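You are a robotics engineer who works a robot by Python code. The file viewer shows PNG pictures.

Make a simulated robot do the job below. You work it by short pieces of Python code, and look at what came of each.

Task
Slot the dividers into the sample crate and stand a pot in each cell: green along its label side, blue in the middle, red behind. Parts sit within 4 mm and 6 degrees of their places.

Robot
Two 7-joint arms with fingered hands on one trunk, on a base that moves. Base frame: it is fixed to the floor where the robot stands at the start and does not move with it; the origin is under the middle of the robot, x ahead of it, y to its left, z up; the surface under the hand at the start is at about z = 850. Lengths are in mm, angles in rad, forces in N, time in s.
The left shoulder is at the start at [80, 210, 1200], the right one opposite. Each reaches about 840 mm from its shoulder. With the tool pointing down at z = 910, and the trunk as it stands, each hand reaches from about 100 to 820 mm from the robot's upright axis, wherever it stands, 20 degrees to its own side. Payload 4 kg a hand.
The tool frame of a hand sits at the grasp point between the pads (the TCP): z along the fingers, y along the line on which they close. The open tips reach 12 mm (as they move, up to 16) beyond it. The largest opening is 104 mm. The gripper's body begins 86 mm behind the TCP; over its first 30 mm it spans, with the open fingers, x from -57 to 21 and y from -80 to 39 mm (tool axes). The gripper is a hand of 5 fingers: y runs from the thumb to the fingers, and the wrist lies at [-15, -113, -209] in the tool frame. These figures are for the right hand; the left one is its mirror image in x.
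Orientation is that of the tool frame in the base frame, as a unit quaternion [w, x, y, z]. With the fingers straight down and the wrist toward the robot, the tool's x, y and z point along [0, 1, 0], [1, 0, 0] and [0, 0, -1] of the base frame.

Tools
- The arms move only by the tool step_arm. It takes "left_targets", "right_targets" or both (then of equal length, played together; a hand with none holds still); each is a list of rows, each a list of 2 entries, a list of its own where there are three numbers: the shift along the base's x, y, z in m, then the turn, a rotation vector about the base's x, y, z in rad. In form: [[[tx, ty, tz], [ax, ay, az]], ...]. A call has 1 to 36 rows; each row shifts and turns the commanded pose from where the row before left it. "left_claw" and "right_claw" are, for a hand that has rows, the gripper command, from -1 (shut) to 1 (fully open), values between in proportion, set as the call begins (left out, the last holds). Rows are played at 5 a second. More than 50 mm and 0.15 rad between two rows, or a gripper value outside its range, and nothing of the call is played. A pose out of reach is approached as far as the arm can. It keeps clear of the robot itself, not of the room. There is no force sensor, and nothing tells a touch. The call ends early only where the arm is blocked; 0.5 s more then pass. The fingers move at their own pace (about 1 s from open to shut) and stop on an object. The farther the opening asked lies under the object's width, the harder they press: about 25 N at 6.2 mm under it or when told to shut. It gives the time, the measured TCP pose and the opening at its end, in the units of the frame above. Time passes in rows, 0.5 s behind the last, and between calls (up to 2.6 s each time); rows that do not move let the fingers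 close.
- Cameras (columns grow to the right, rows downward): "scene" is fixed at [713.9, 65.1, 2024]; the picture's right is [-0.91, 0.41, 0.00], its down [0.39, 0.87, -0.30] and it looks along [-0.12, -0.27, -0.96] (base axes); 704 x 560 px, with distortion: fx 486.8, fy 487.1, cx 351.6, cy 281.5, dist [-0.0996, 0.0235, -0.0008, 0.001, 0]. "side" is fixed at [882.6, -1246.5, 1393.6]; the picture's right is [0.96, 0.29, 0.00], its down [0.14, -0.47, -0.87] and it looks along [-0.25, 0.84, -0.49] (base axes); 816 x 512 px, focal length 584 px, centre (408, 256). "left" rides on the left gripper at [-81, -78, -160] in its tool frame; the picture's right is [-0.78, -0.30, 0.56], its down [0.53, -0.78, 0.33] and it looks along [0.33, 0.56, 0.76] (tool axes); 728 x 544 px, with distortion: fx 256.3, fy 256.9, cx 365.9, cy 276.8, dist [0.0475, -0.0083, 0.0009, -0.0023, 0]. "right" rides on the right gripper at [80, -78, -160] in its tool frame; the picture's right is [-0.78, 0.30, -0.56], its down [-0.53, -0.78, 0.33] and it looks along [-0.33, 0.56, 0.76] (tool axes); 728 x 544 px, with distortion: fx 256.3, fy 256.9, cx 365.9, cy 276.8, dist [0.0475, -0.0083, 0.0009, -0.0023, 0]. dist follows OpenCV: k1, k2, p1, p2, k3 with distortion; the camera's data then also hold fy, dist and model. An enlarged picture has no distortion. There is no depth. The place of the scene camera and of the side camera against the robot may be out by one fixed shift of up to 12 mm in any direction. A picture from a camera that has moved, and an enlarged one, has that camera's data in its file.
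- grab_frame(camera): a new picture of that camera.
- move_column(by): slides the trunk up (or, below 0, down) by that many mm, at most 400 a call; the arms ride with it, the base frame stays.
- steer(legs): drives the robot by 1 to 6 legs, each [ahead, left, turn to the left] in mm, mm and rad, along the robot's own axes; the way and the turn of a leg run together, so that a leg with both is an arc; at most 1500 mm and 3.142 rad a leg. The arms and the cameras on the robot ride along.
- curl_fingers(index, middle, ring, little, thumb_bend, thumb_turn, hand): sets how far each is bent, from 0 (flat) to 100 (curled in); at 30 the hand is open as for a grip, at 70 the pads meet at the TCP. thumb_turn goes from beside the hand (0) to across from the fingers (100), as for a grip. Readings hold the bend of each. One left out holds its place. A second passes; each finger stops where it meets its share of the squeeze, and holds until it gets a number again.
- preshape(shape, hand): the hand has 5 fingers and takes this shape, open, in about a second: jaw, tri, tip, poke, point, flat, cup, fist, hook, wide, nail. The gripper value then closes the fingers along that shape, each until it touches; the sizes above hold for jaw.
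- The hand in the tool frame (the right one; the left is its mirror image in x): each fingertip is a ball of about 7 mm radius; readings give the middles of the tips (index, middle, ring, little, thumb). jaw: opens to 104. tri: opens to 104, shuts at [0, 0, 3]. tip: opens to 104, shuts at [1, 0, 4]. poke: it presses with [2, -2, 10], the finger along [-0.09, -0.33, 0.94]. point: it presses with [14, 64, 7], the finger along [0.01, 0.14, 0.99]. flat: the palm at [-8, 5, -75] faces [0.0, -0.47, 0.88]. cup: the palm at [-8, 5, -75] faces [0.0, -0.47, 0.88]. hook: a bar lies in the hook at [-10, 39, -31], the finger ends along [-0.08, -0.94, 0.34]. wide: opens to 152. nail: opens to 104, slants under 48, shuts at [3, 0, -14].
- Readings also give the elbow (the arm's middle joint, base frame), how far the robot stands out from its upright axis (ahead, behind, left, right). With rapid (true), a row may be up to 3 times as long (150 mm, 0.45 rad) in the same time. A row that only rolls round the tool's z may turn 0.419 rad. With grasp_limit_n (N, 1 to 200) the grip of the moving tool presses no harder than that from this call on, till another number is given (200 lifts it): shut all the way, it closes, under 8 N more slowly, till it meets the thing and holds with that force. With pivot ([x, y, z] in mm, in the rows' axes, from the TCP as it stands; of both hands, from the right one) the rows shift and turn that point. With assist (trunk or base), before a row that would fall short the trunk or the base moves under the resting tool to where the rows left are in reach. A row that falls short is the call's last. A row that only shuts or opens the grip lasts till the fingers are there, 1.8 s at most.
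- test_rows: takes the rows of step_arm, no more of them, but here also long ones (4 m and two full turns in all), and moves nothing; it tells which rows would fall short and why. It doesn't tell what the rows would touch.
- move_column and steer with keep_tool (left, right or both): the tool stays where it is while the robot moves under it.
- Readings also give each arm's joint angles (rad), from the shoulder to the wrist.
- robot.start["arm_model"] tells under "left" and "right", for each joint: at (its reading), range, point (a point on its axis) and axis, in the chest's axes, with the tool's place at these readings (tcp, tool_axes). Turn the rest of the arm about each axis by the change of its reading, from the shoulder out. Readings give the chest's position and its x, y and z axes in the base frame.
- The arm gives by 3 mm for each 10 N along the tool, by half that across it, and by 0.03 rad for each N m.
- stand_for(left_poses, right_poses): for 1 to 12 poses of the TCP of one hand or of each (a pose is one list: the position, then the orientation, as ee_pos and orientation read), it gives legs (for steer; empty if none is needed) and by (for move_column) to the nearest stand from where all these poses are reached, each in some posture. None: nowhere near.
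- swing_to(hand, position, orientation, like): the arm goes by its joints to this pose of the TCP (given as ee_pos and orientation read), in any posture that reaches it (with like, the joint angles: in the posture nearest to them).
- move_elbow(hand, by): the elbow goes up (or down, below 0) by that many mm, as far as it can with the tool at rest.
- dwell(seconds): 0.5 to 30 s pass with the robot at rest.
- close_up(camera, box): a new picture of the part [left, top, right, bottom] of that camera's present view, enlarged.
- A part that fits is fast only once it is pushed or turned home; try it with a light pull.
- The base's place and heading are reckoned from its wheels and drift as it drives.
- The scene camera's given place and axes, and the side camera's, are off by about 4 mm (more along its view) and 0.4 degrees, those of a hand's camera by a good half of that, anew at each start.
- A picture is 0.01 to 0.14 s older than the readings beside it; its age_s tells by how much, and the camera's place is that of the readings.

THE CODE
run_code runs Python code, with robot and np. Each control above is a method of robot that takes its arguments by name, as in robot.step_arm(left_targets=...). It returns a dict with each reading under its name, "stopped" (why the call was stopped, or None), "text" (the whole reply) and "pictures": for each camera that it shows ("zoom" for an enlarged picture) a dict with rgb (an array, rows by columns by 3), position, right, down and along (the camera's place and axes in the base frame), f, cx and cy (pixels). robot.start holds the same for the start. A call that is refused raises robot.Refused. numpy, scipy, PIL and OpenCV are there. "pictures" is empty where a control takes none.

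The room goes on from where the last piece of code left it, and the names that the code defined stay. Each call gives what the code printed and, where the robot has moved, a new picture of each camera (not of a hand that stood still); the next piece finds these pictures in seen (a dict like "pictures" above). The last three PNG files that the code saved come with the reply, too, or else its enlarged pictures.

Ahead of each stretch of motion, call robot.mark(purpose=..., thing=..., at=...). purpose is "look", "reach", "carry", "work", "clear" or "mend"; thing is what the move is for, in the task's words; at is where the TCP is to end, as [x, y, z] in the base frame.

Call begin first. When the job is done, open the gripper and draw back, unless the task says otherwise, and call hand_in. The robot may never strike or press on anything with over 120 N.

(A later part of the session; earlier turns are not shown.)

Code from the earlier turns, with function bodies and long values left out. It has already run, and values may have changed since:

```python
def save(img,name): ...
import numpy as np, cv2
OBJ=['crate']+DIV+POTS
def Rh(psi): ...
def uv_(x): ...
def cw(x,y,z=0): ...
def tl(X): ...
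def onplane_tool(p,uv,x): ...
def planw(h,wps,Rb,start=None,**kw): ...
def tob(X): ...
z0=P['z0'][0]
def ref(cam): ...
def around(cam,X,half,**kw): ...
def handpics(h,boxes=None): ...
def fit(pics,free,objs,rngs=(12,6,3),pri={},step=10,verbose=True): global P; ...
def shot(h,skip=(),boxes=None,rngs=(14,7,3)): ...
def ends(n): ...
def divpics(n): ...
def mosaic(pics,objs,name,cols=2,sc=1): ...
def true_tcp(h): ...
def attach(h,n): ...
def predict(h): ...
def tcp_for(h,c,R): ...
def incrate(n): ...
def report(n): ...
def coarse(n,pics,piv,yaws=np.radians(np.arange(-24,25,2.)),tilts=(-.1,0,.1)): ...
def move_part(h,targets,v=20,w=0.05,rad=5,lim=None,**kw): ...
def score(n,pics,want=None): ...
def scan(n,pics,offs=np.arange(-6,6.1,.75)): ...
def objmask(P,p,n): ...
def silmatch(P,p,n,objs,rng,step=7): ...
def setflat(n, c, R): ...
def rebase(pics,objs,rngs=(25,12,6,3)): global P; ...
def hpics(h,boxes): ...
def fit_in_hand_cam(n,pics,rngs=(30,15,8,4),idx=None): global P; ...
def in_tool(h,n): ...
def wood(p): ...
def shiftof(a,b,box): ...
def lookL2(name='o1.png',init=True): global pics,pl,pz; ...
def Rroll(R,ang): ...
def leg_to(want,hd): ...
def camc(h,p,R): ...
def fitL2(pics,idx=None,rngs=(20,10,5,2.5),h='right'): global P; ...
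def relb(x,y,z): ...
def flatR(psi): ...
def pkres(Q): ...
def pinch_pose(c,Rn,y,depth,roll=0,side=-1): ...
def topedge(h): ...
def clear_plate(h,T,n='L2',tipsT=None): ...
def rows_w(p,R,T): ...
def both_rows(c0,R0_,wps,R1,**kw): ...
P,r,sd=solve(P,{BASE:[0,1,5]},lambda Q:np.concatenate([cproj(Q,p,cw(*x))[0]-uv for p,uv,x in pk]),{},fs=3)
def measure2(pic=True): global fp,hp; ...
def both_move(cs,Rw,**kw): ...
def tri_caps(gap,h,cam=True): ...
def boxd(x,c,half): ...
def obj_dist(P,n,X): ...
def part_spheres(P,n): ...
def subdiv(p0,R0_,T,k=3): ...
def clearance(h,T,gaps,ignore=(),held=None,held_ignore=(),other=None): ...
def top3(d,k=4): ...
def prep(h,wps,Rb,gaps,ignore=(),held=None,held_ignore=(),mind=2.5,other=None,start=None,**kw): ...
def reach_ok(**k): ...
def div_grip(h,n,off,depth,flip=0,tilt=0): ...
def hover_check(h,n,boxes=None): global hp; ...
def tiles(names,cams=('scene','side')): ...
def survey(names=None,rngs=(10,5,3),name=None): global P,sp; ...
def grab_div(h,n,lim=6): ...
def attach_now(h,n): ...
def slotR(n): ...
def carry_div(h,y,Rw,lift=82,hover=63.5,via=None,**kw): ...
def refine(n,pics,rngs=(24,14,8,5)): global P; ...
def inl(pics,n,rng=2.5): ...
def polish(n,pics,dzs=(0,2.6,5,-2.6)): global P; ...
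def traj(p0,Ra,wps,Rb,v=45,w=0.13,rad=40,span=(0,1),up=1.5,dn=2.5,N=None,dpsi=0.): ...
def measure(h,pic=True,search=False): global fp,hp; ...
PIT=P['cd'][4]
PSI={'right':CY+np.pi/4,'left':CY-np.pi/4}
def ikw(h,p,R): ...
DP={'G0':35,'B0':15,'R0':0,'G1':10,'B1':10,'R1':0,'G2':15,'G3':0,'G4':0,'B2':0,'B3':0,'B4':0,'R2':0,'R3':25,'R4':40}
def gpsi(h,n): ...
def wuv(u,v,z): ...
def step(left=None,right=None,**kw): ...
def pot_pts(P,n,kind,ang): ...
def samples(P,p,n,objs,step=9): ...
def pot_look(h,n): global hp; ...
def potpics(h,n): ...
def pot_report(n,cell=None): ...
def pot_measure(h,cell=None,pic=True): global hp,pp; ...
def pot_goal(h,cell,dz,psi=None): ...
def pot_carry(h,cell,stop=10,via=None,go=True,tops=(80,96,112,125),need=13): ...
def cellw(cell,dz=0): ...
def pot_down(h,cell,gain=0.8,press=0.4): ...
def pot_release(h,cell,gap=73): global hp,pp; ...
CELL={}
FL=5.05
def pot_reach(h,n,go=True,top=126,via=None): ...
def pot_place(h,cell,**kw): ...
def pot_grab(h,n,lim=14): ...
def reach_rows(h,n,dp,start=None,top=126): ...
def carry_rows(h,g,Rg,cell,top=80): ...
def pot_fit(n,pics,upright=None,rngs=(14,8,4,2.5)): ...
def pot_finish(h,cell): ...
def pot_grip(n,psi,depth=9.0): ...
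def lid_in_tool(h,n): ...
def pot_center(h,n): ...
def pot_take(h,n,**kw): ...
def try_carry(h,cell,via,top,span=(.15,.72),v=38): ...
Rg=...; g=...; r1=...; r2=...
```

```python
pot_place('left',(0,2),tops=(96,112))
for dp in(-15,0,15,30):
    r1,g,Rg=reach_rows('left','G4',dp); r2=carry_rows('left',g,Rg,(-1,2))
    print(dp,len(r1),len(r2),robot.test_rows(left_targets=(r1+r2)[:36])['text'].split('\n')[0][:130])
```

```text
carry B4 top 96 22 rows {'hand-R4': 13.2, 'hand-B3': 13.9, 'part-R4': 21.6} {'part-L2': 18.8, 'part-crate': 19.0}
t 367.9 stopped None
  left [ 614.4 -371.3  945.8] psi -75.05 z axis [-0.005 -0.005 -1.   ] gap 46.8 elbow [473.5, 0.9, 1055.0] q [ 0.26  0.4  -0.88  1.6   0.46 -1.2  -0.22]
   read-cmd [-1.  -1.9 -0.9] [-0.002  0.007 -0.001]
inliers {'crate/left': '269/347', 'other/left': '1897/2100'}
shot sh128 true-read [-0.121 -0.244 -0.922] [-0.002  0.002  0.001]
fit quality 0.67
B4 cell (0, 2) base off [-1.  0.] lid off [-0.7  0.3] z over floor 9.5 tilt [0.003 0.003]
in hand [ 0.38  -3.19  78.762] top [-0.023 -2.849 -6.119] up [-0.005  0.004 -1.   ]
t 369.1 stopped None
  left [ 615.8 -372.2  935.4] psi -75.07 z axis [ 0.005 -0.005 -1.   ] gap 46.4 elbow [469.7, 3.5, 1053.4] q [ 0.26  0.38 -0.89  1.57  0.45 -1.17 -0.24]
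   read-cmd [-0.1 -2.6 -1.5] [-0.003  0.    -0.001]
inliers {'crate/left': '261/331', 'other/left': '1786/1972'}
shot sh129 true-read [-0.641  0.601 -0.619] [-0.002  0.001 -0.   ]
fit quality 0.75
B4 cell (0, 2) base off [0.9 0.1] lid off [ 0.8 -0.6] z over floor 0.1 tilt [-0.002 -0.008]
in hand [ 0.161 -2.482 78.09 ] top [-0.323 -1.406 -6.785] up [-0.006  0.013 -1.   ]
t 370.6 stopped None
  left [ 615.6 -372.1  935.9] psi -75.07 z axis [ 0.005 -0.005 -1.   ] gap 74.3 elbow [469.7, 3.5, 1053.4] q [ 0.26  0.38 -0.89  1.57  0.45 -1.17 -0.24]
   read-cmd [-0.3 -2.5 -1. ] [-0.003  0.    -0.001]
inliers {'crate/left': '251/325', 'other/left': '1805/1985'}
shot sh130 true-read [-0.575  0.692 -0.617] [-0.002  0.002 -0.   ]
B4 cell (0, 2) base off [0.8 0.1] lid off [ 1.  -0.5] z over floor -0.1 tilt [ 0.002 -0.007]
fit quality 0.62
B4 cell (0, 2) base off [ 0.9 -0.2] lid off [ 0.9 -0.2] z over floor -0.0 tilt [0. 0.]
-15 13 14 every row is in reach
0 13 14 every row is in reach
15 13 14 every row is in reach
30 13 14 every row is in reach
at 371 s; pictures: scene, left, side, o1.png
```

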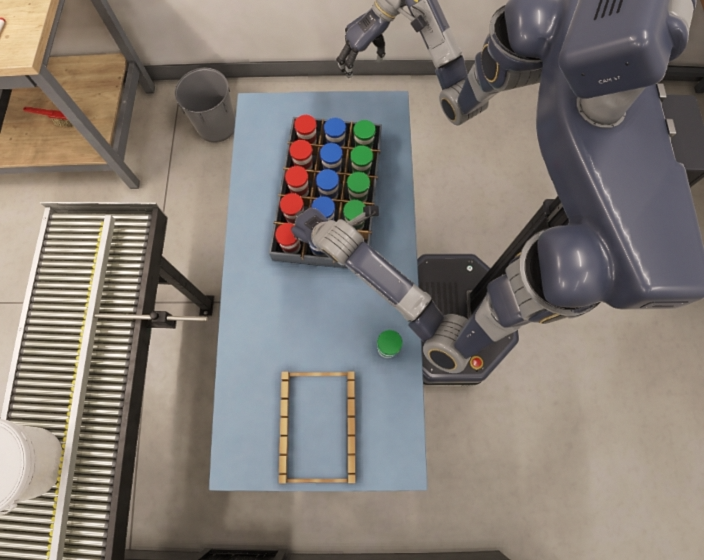

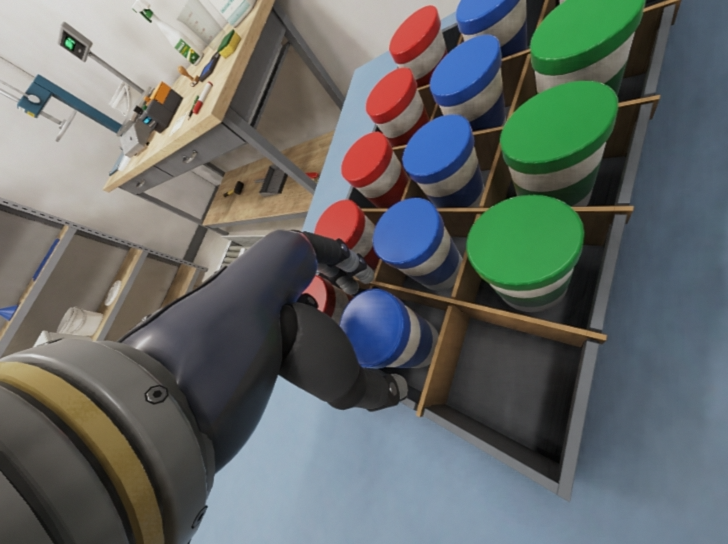

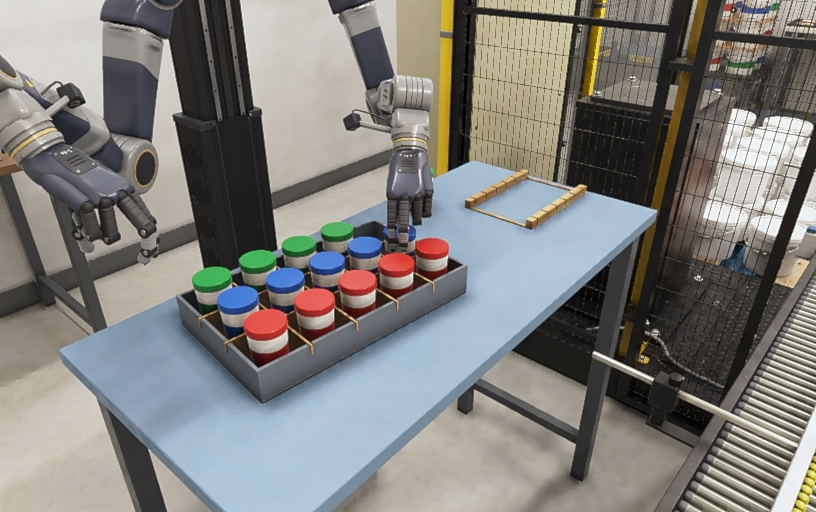

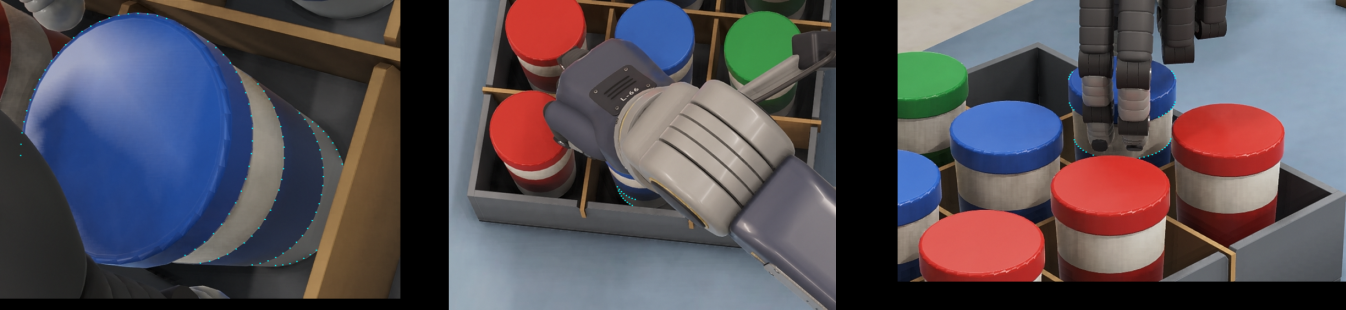

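```python
DP['G4']=0
pot_take('left','G4')
pot_place('left',(-1,2))
```

```text
G4:0.2mm q0.91/108
left 13 rows; clearance {'hand-B4': 7.1, 'hand-G4': 7.4, 'hand-R4': 9.7, 'hand-B3': 11.1}
t 373.6 stopped None
  left [568.  -70.8 931.5] psi -74.94 z axis [ 0.001 -0.004 -1.   ] gap 74.4 elbow [281.1, -51.5, 1055.4] q [ 1.01 -0.28 -0.3   2.07  0.58 -1.79 -1.49]
   read-cmd [-0.1 -2.7 -1. ] [-0.009  0.001  0.001]
G4:0.6mm q0.96/119
inliers {'crate/left': '213/218', 'other/left': '858/909'}
shot sh131 true-read [0.434 1.571 0.236] [-0.002  0.     0.001]
G4 lid middle in tool [-1.5 -1.4  4.3] (want 0,0.5,3.3)
t 375.5 stopped None
  left [567.9 -70.8 931.6] psi -74.94 z axis [ 0.001 -0.004 -1.   ] gap 50.3 elbow [281.1, -51.5, 1055.4] q [ 1.01 -0.28 -0.3   2.07  0.58 -1.79 -1.49]
   read-cmd [-0.2 -2.7 -0.9] [-0.009  0.001  0.001]
  tips [[-8.5, 31.0, 4.0], [9.6, 30.9, 2.2], [0.2, -35.5, 2.7]]
inliers {'crate/left': '214/218', 'other/left': '673/693'}
shot sh132 true-read [0.56  0.817 0.026] [-0.001  0.     0.001]
fit quality 0.73
G4 at [554.3 159. ] z 0.2 tilt [ 0.005 -0.004]
in hand [-1.535 -2.932 79.85 ] top [-1.557 -1.964 -5.027] up [-0.     0.011 -1.   ]
carry G4 top 80 14 rows {'hand-B4': 11.9, 'hand-G2': 15.0, 'part-G2': 21.5} {'part-crate': 14.6, 'part-L2': 18.9}
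t 378.7 stopped None
  left [ 547.5 -333.2  944.9] psi -74.94 z axis [ 0.001 -0.004 -1.   ] gap 47.8 elbow [384.8, 16.4, 1036.8] q [ 0.44  0.1  -1.02  1.85  0.27 -1.28 -0.29]
   read-cmd [-0.6 -3.7 -2.5] [-0.003  0.004  0.003]
inliers {'crate/left': '336/344', 'other/left': '1597/1678'}
shot sh133 true-read [-0.263 -0.017  0.034] [-0.001 -0.    -0.   ]
fit quality 0.74
G4 cell (-1, 2) base off [0.7 1.2] lid off [ 0.4 -0.1] z over floor 8.0 tilt [-0.004 -0.016]
in hand [ 1.465 -3.868 80.299] top [ 0.239 -2.7   -4.567] up [-0.014  0.014 -1.   ]
t 379.5 stopped None
  left [ 547.5 -331.6  939.1] psi -75.29 z axis [-0.006 -0.013 -1.   ] gap 47.8 elbow [375.7, 20.8, 1036.5] q [ 0.46  0.07 -1.    1.84  0.28 -1.25 -0.34]
   read-cmd [-0.2 -2.5  0.1] [-0.003  0.002 -0.003]
inliers {'crate/left': '338/346', 'other/left': '1547/1632'}
shot sh134 true-read [-0.338 -0.399 -0.546] [-0.002 -0.001 -0.   ]
fit quality 0.73
G4 cell (-1, 2) base off [-0.1  1.4] lid off [-0.6  0.8] z over floor 0.7 tilt [-0.006 -0.007]
in hand [ 1.433 -3.922 81.203] top [-0.119 -2.731 -3.657] up [-0.018  0.014 -1.   ]
t 381.0 stopped None
  left [ 547.1 -331.4  938.9] psi -75.41 z axis [-0.006 -0.013 -1.   ] gap 74.5 elbow [373.7, 18.9, 1038.1] q [ 0.46  0.06 -1.    1.84  0.28 -1.25 -0.34]
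   read-cmd [-0.6 -2.3 -0.1] [-0.003  0.002 -0.005]
inliers {'crate/left': '323/336', 'other/left': '1550/1638'}
shot sh135 true-read [-0.28  -0.331 -0.589] [-0.002 -0.001  0.   ]
G4 cell (-1, 2) base off [-0.5  1.4] lid off [-0.3  1. ] z over floor -0.2 tilt [ 0.002 -0.005]
fit quality 0.66
G4 cell (-1, 2) base off [-0.5  1.2] lid off [-0.5  1.2] z over floor -0.0 tilt [0. 0.]
at 381 s; pictures: scene, left, side, o1.png
```

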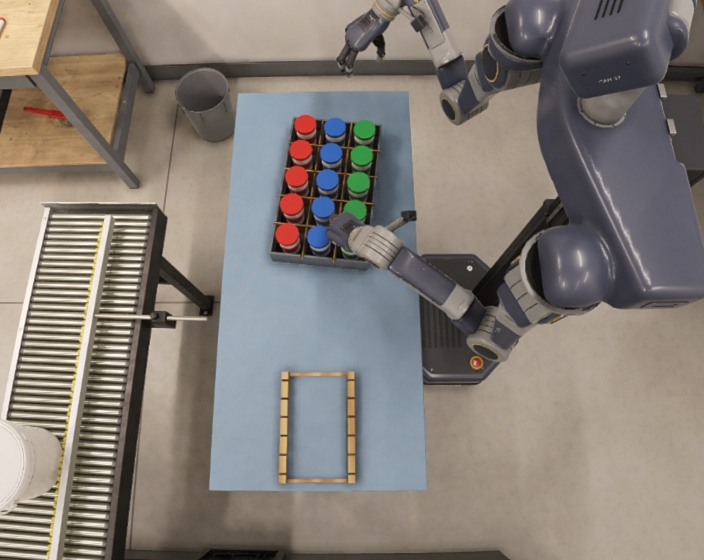

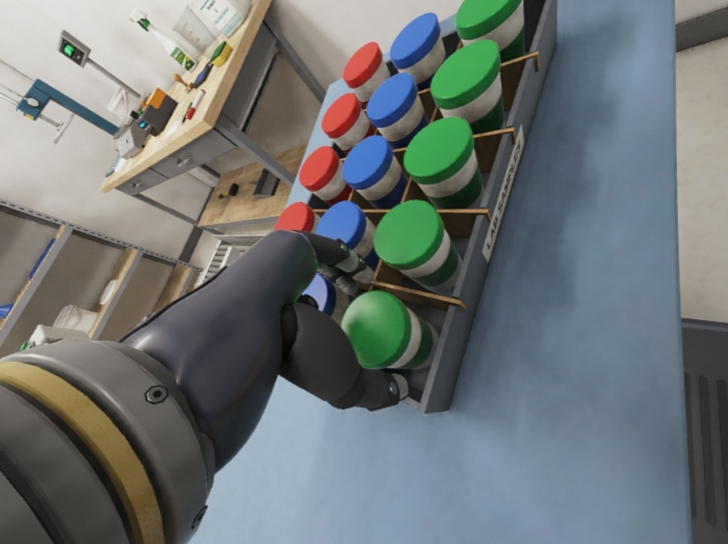

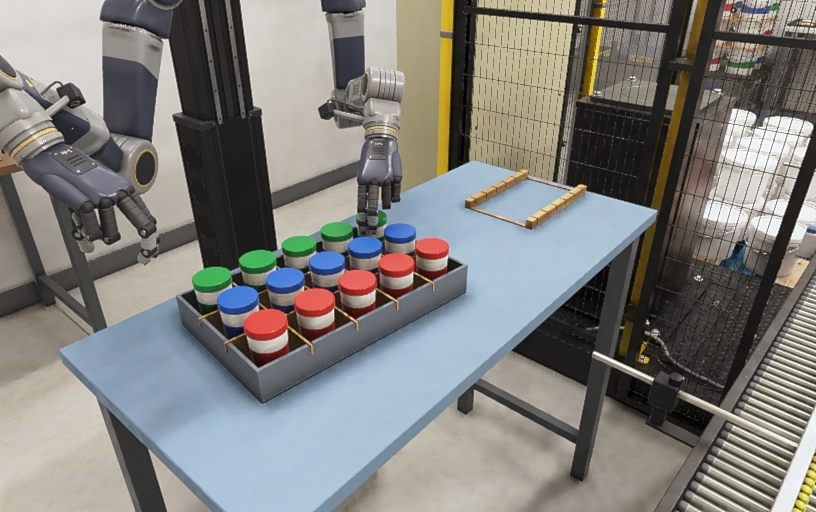

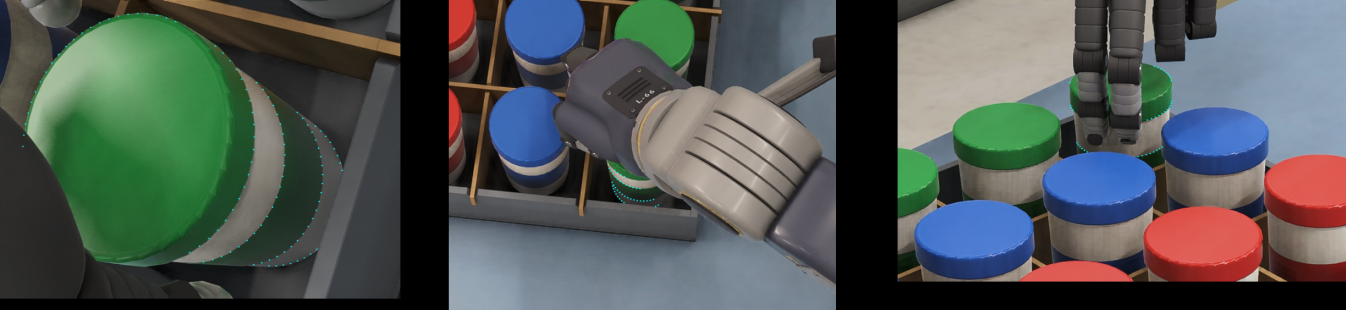

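```python
a,Ra=true_tcp('left'); end=wuv(615,150,z0+180)
rows=prep('left',[np.r_[a[:2],z0+150],end],Rh(PSI['left']+.15),[74],v=34,w=0.1,rad=[(35,50)],span=(.3,1),up=2,dn=3,mind=4); reach_ok(left=rows)
robot.mark(purpose='clear',thing='green pot',at=tob(end)); step(left=rows)
survey()
fin=[around('scene',cw(x,y,60),42) for x in(-55,55) for y in(-130,0,130)]+[around('side',cw(0,y,60),85) for y in(-130,0,130)]
hl_=shot('left'); hr_=shot('right')
for n in sorted(CELL,key=lambda n:CELL[n]):
    q=pot_fit(n,fin+hl_+hr_,rngs=(5,3,2.5)); c,R=incrate(n); e=c[:2]-np.array(CELL[n])*PIT
    print(n,CELL[n],'off',e.round(1),'%.1f mm'%np.linalg.norm(e),'z %.1f'%(c[2]-FL),'tilt %.2f deg'%np.degrees(np.arccos(R[2,2])),'q %.2f'%q)
for n in('L1','L2','S0','S1','S2','S3'):
    fit(fin+hl_+hr_,{n:None},[n],rngs=(4,2.5),pri={n:(P[n].copy(),[2,2,2,.02,.02,.02])},verbose=False); c,R=incrate(n); print(n,c.round(1),R[:,2].round(3),'q %.2f'%inl(fin+hl_+hr_,n))
print('crate',P['crate'])
save(around('scene',cw(0,0,50),115)['rgb'],'o1.png'); save(around('side',cw(0,0,50),175)['rgb'],'o2.png')
```

```text
left 12 rows; clearance {'hand-G4': 5.4, 'hand-G2': 10.3, 'hand-B4': 10.6, 'hand-B3': 22.1}
t 384.1 stopped None
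  left [ 617.9  -99.3 1031.2] psi -66.35 z axis [-0.006  0.001 -1.   ] gap 74.6 elbow [364.3, 12.9, 1039.1] q [ 0.94  0.07 -0.5   2.19  0.66 -1.89 -0.85]
   read-cmd [-1.2 -1.5 -1.1] [-0.004  0.006 -0.003]
crate:0.1mm q0.92/1260; L1:0.1mm q0.97/327; S0:0.0mm q1.00/149; S1:0.0mm q0.99/178; S2:0.1mm q0.99/163; S3:0.1mm q0.98/178; G0:0.0mm q0.96/283; G1:0.0mm q0.94/352; G2:0.1mm q0.97/396; G3:0.1mm q0.97/433; G4:0.2mm q0.96/313; B0:0.1mm q0.95/332; B1:0.0mm q0.95/396; B2:0.1mm q0.94/503; B3:0.0mm q0.96/458; B4:0.1mm q0.95/334; R0:0.0mm q0.96/342; R1:0.0mm q0.96/460; R2:0.0mm q0.96/558; R3:0.1mm q0.97/436; R4:0.1mm q0.96/325; L2:0.1mm q0.95/340
inliers {'crate/left': '243/246', 'other/left': '1504/1570'}
shot sh136 true-read [-0.348  1.369 -0.391] [-0.001 -0.002  0.001]
inliers {'crate/right': '297/392', 'other/right': '2141/2466'}
shot sh137 true-read [-0.757 -0.613 -0.973] [ 0.002 -0.002 -0.002]
G0 (-1, -2) off [-0.4 -0.3] 0.5 mm z 0.0 tilt 0.17 deg q 0.72
G1 (-1, -1) off [-1.1  0.2] 1.1 mm z 0.0 tilt 0.26 deg q 0.81
G3 (-1, 0) off [-0.8 -0.1] 0.8 mm z -0.0 tilt 0.09 deg q 0.79
G2 (-1, 1) off [-0.3  0.8] 0.9 mm z -0.1 tilt 0.09 deg q 0.78
G4 (-1, 2) off [-0.2  1.6] 1.6 mm z -0.0 tilt 0.23 deg q 0.83
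B0 (0, -2) off [-0.6  0.9] 1.0 mm z -0.0 tilt 0.11 deg q 0.76
B1 (0, -1) off [-0.6  1.3] 1.5 mm z 0.1 tilt 0.24 deg q 0.80
B2 (0, 0) off [-0.7  0.9] 1.2 mm z 0.1 tilt 0.29 deg q 0.82
B3 (0, 1) off [ 0.  -0.1] 0.1 mm z 0.1 tilt 0.24 deg q 0.79
B4 (0, 2) off [0.8 0.1] 0.8 mm z -0.0 tilt 0.16 deg q 0.81
R0 (1, -2) off [-0.  -0.6] 0.6 mm z -0.0 tilt 0.27 deg q 0.78
R1 (1, -1) off [ 0.4 -0.3] 0.6 mm z 0.0 tilt 0.29 deg q 0.84
R2 (1, 0) off [ 0.  -0.5] 0.5 mm z 0.0 tilt 0.29 deg q 0.84
R3 (1, 1) off [ 0.8 -0.6] 1.0 mm z 0.0 tilt 0.27 deg q 0.85
R4 (1, 2) off [-0.3  1.6] 1.7 mm z -0.0 tilt 0.21 deg q 0.85
L1 [38.8  0.1  5.1] [-0.002  0.     1.   ] q 0.91
L2 [-39.3   0.    5.1] [-0.001  0.     1.   ] q 0.89
S0 [  -0.4 -117.2    5. ] [ 0.    -0.002  1.   ] q 0.84
S1 [ -0.4 -38.6   5. ] [ 0.    -0.004  1.   ] q 0.86
S2 [-0.  39.2  5.1] [ 0.    -0.004  1.   ] q 0.84
S3 [ -0.2 117.    5. ] [0. 0. 1.] q 0.86
crate [ 537.992 -516.066    0.       0.       0.      -0.531]
at 384 s; pictures: scene, left, side, o1.png, o2.png
```

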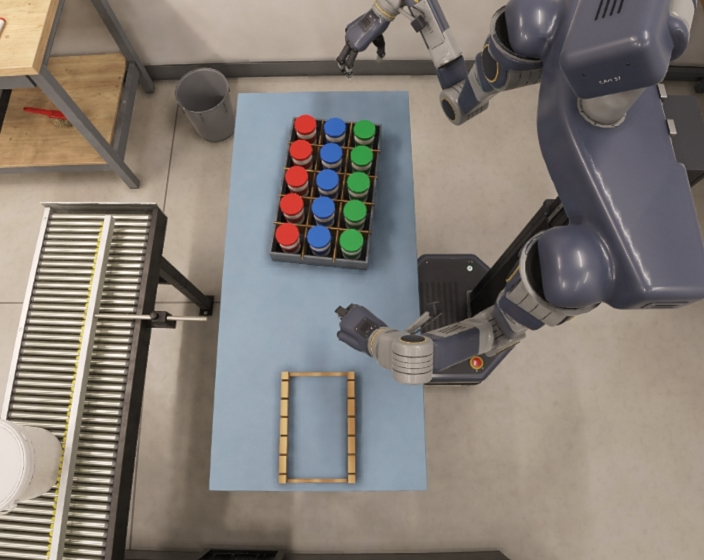

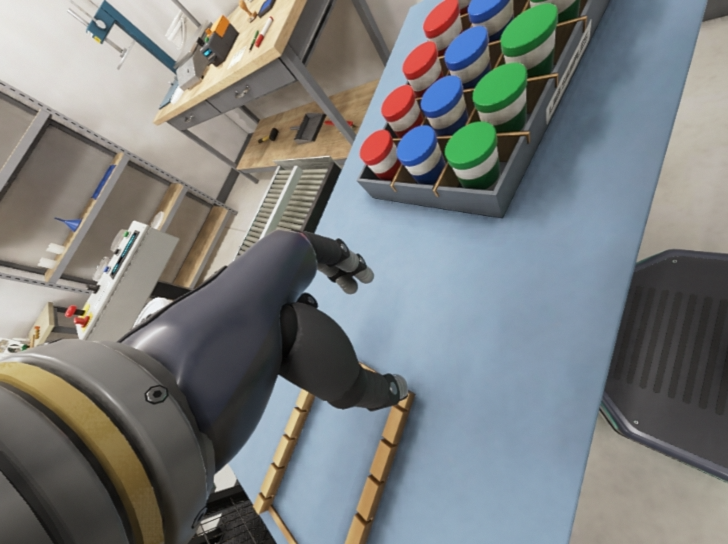

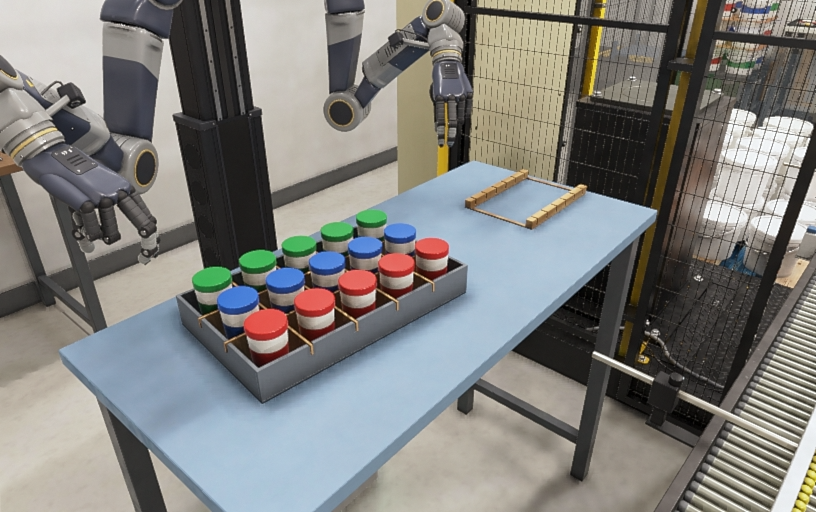

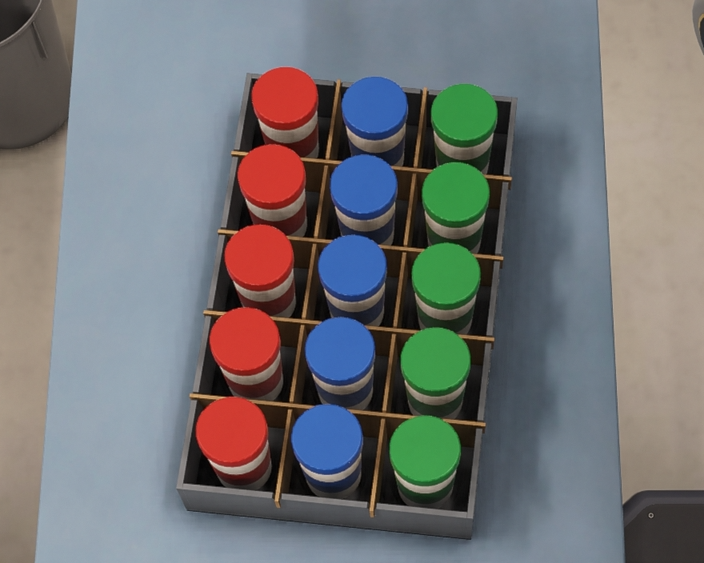

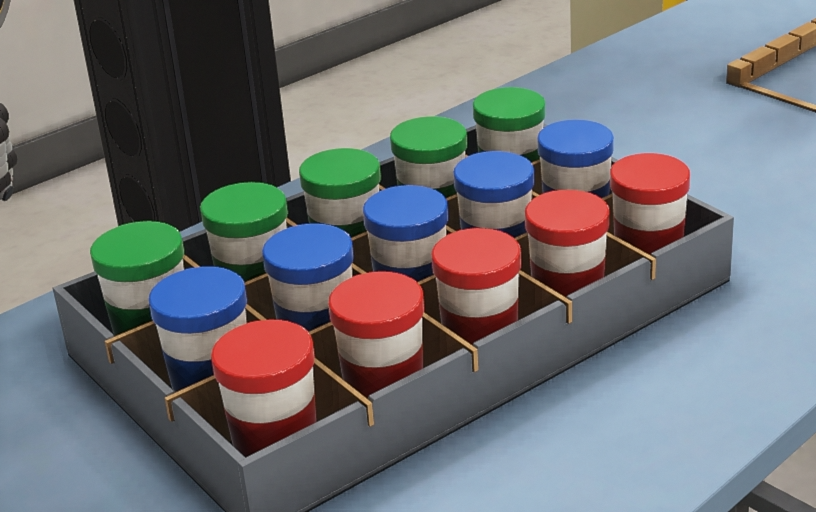

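```python
a0=robot.start['pictures']['scene']['rgb']; a1=robot.grab_frame(camera='scene')['pictures']['scene']['rgb']
b0=robot.start['pictures']['side']['rgb']; b1=robot.grab_frame(camera='side')['pictures']['side']['rgb']
save(np.hstack([a0,a1]),'o1.png'); save(np.hstack([b0,b1]),'o2.png')
```

```text
at 384 s; pictures: o1.png, o2.png
```

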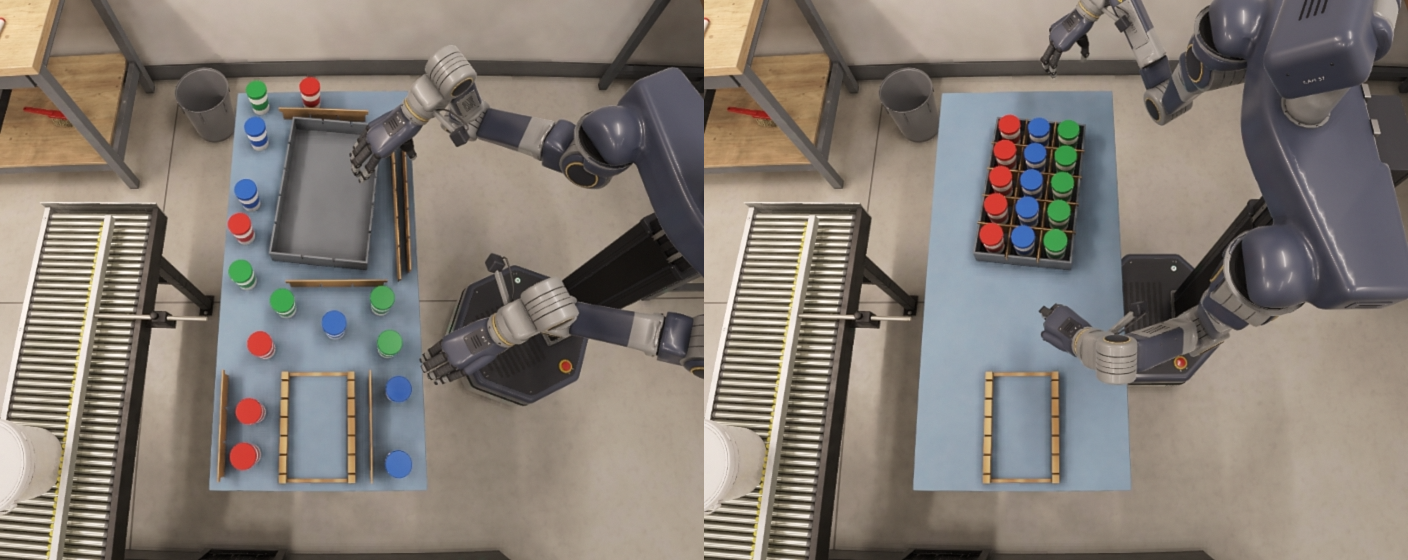

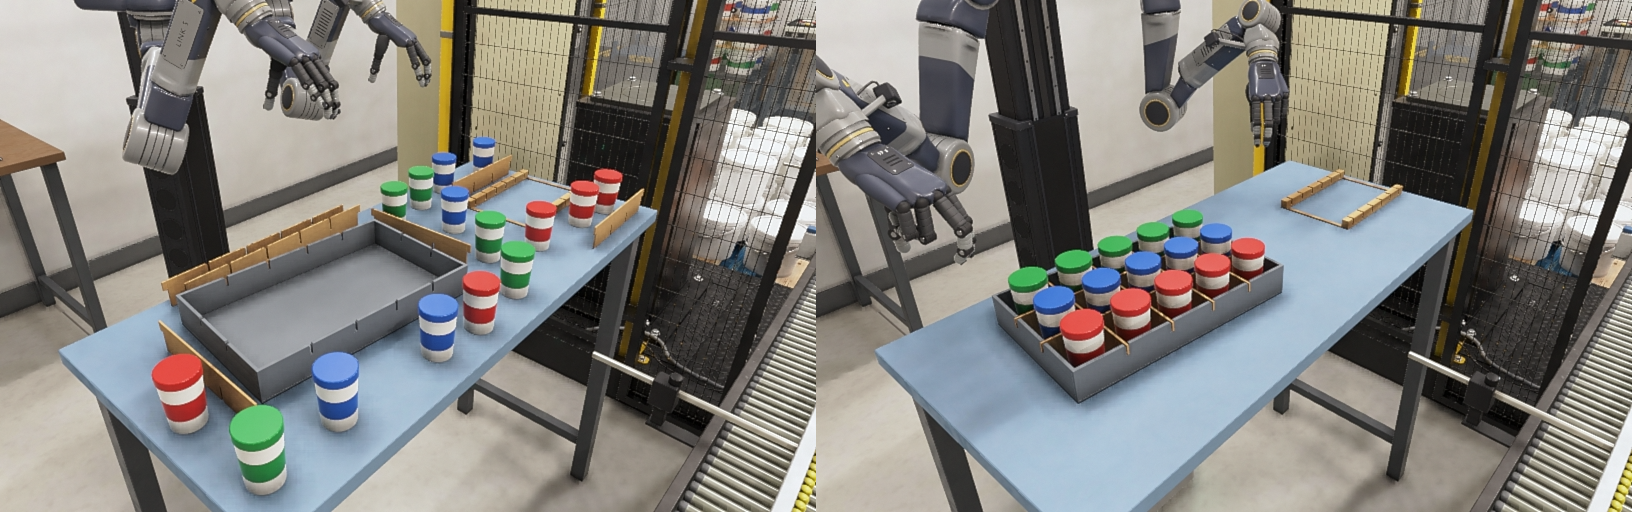

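Request:
hand_in()

```text
Handed in.
```

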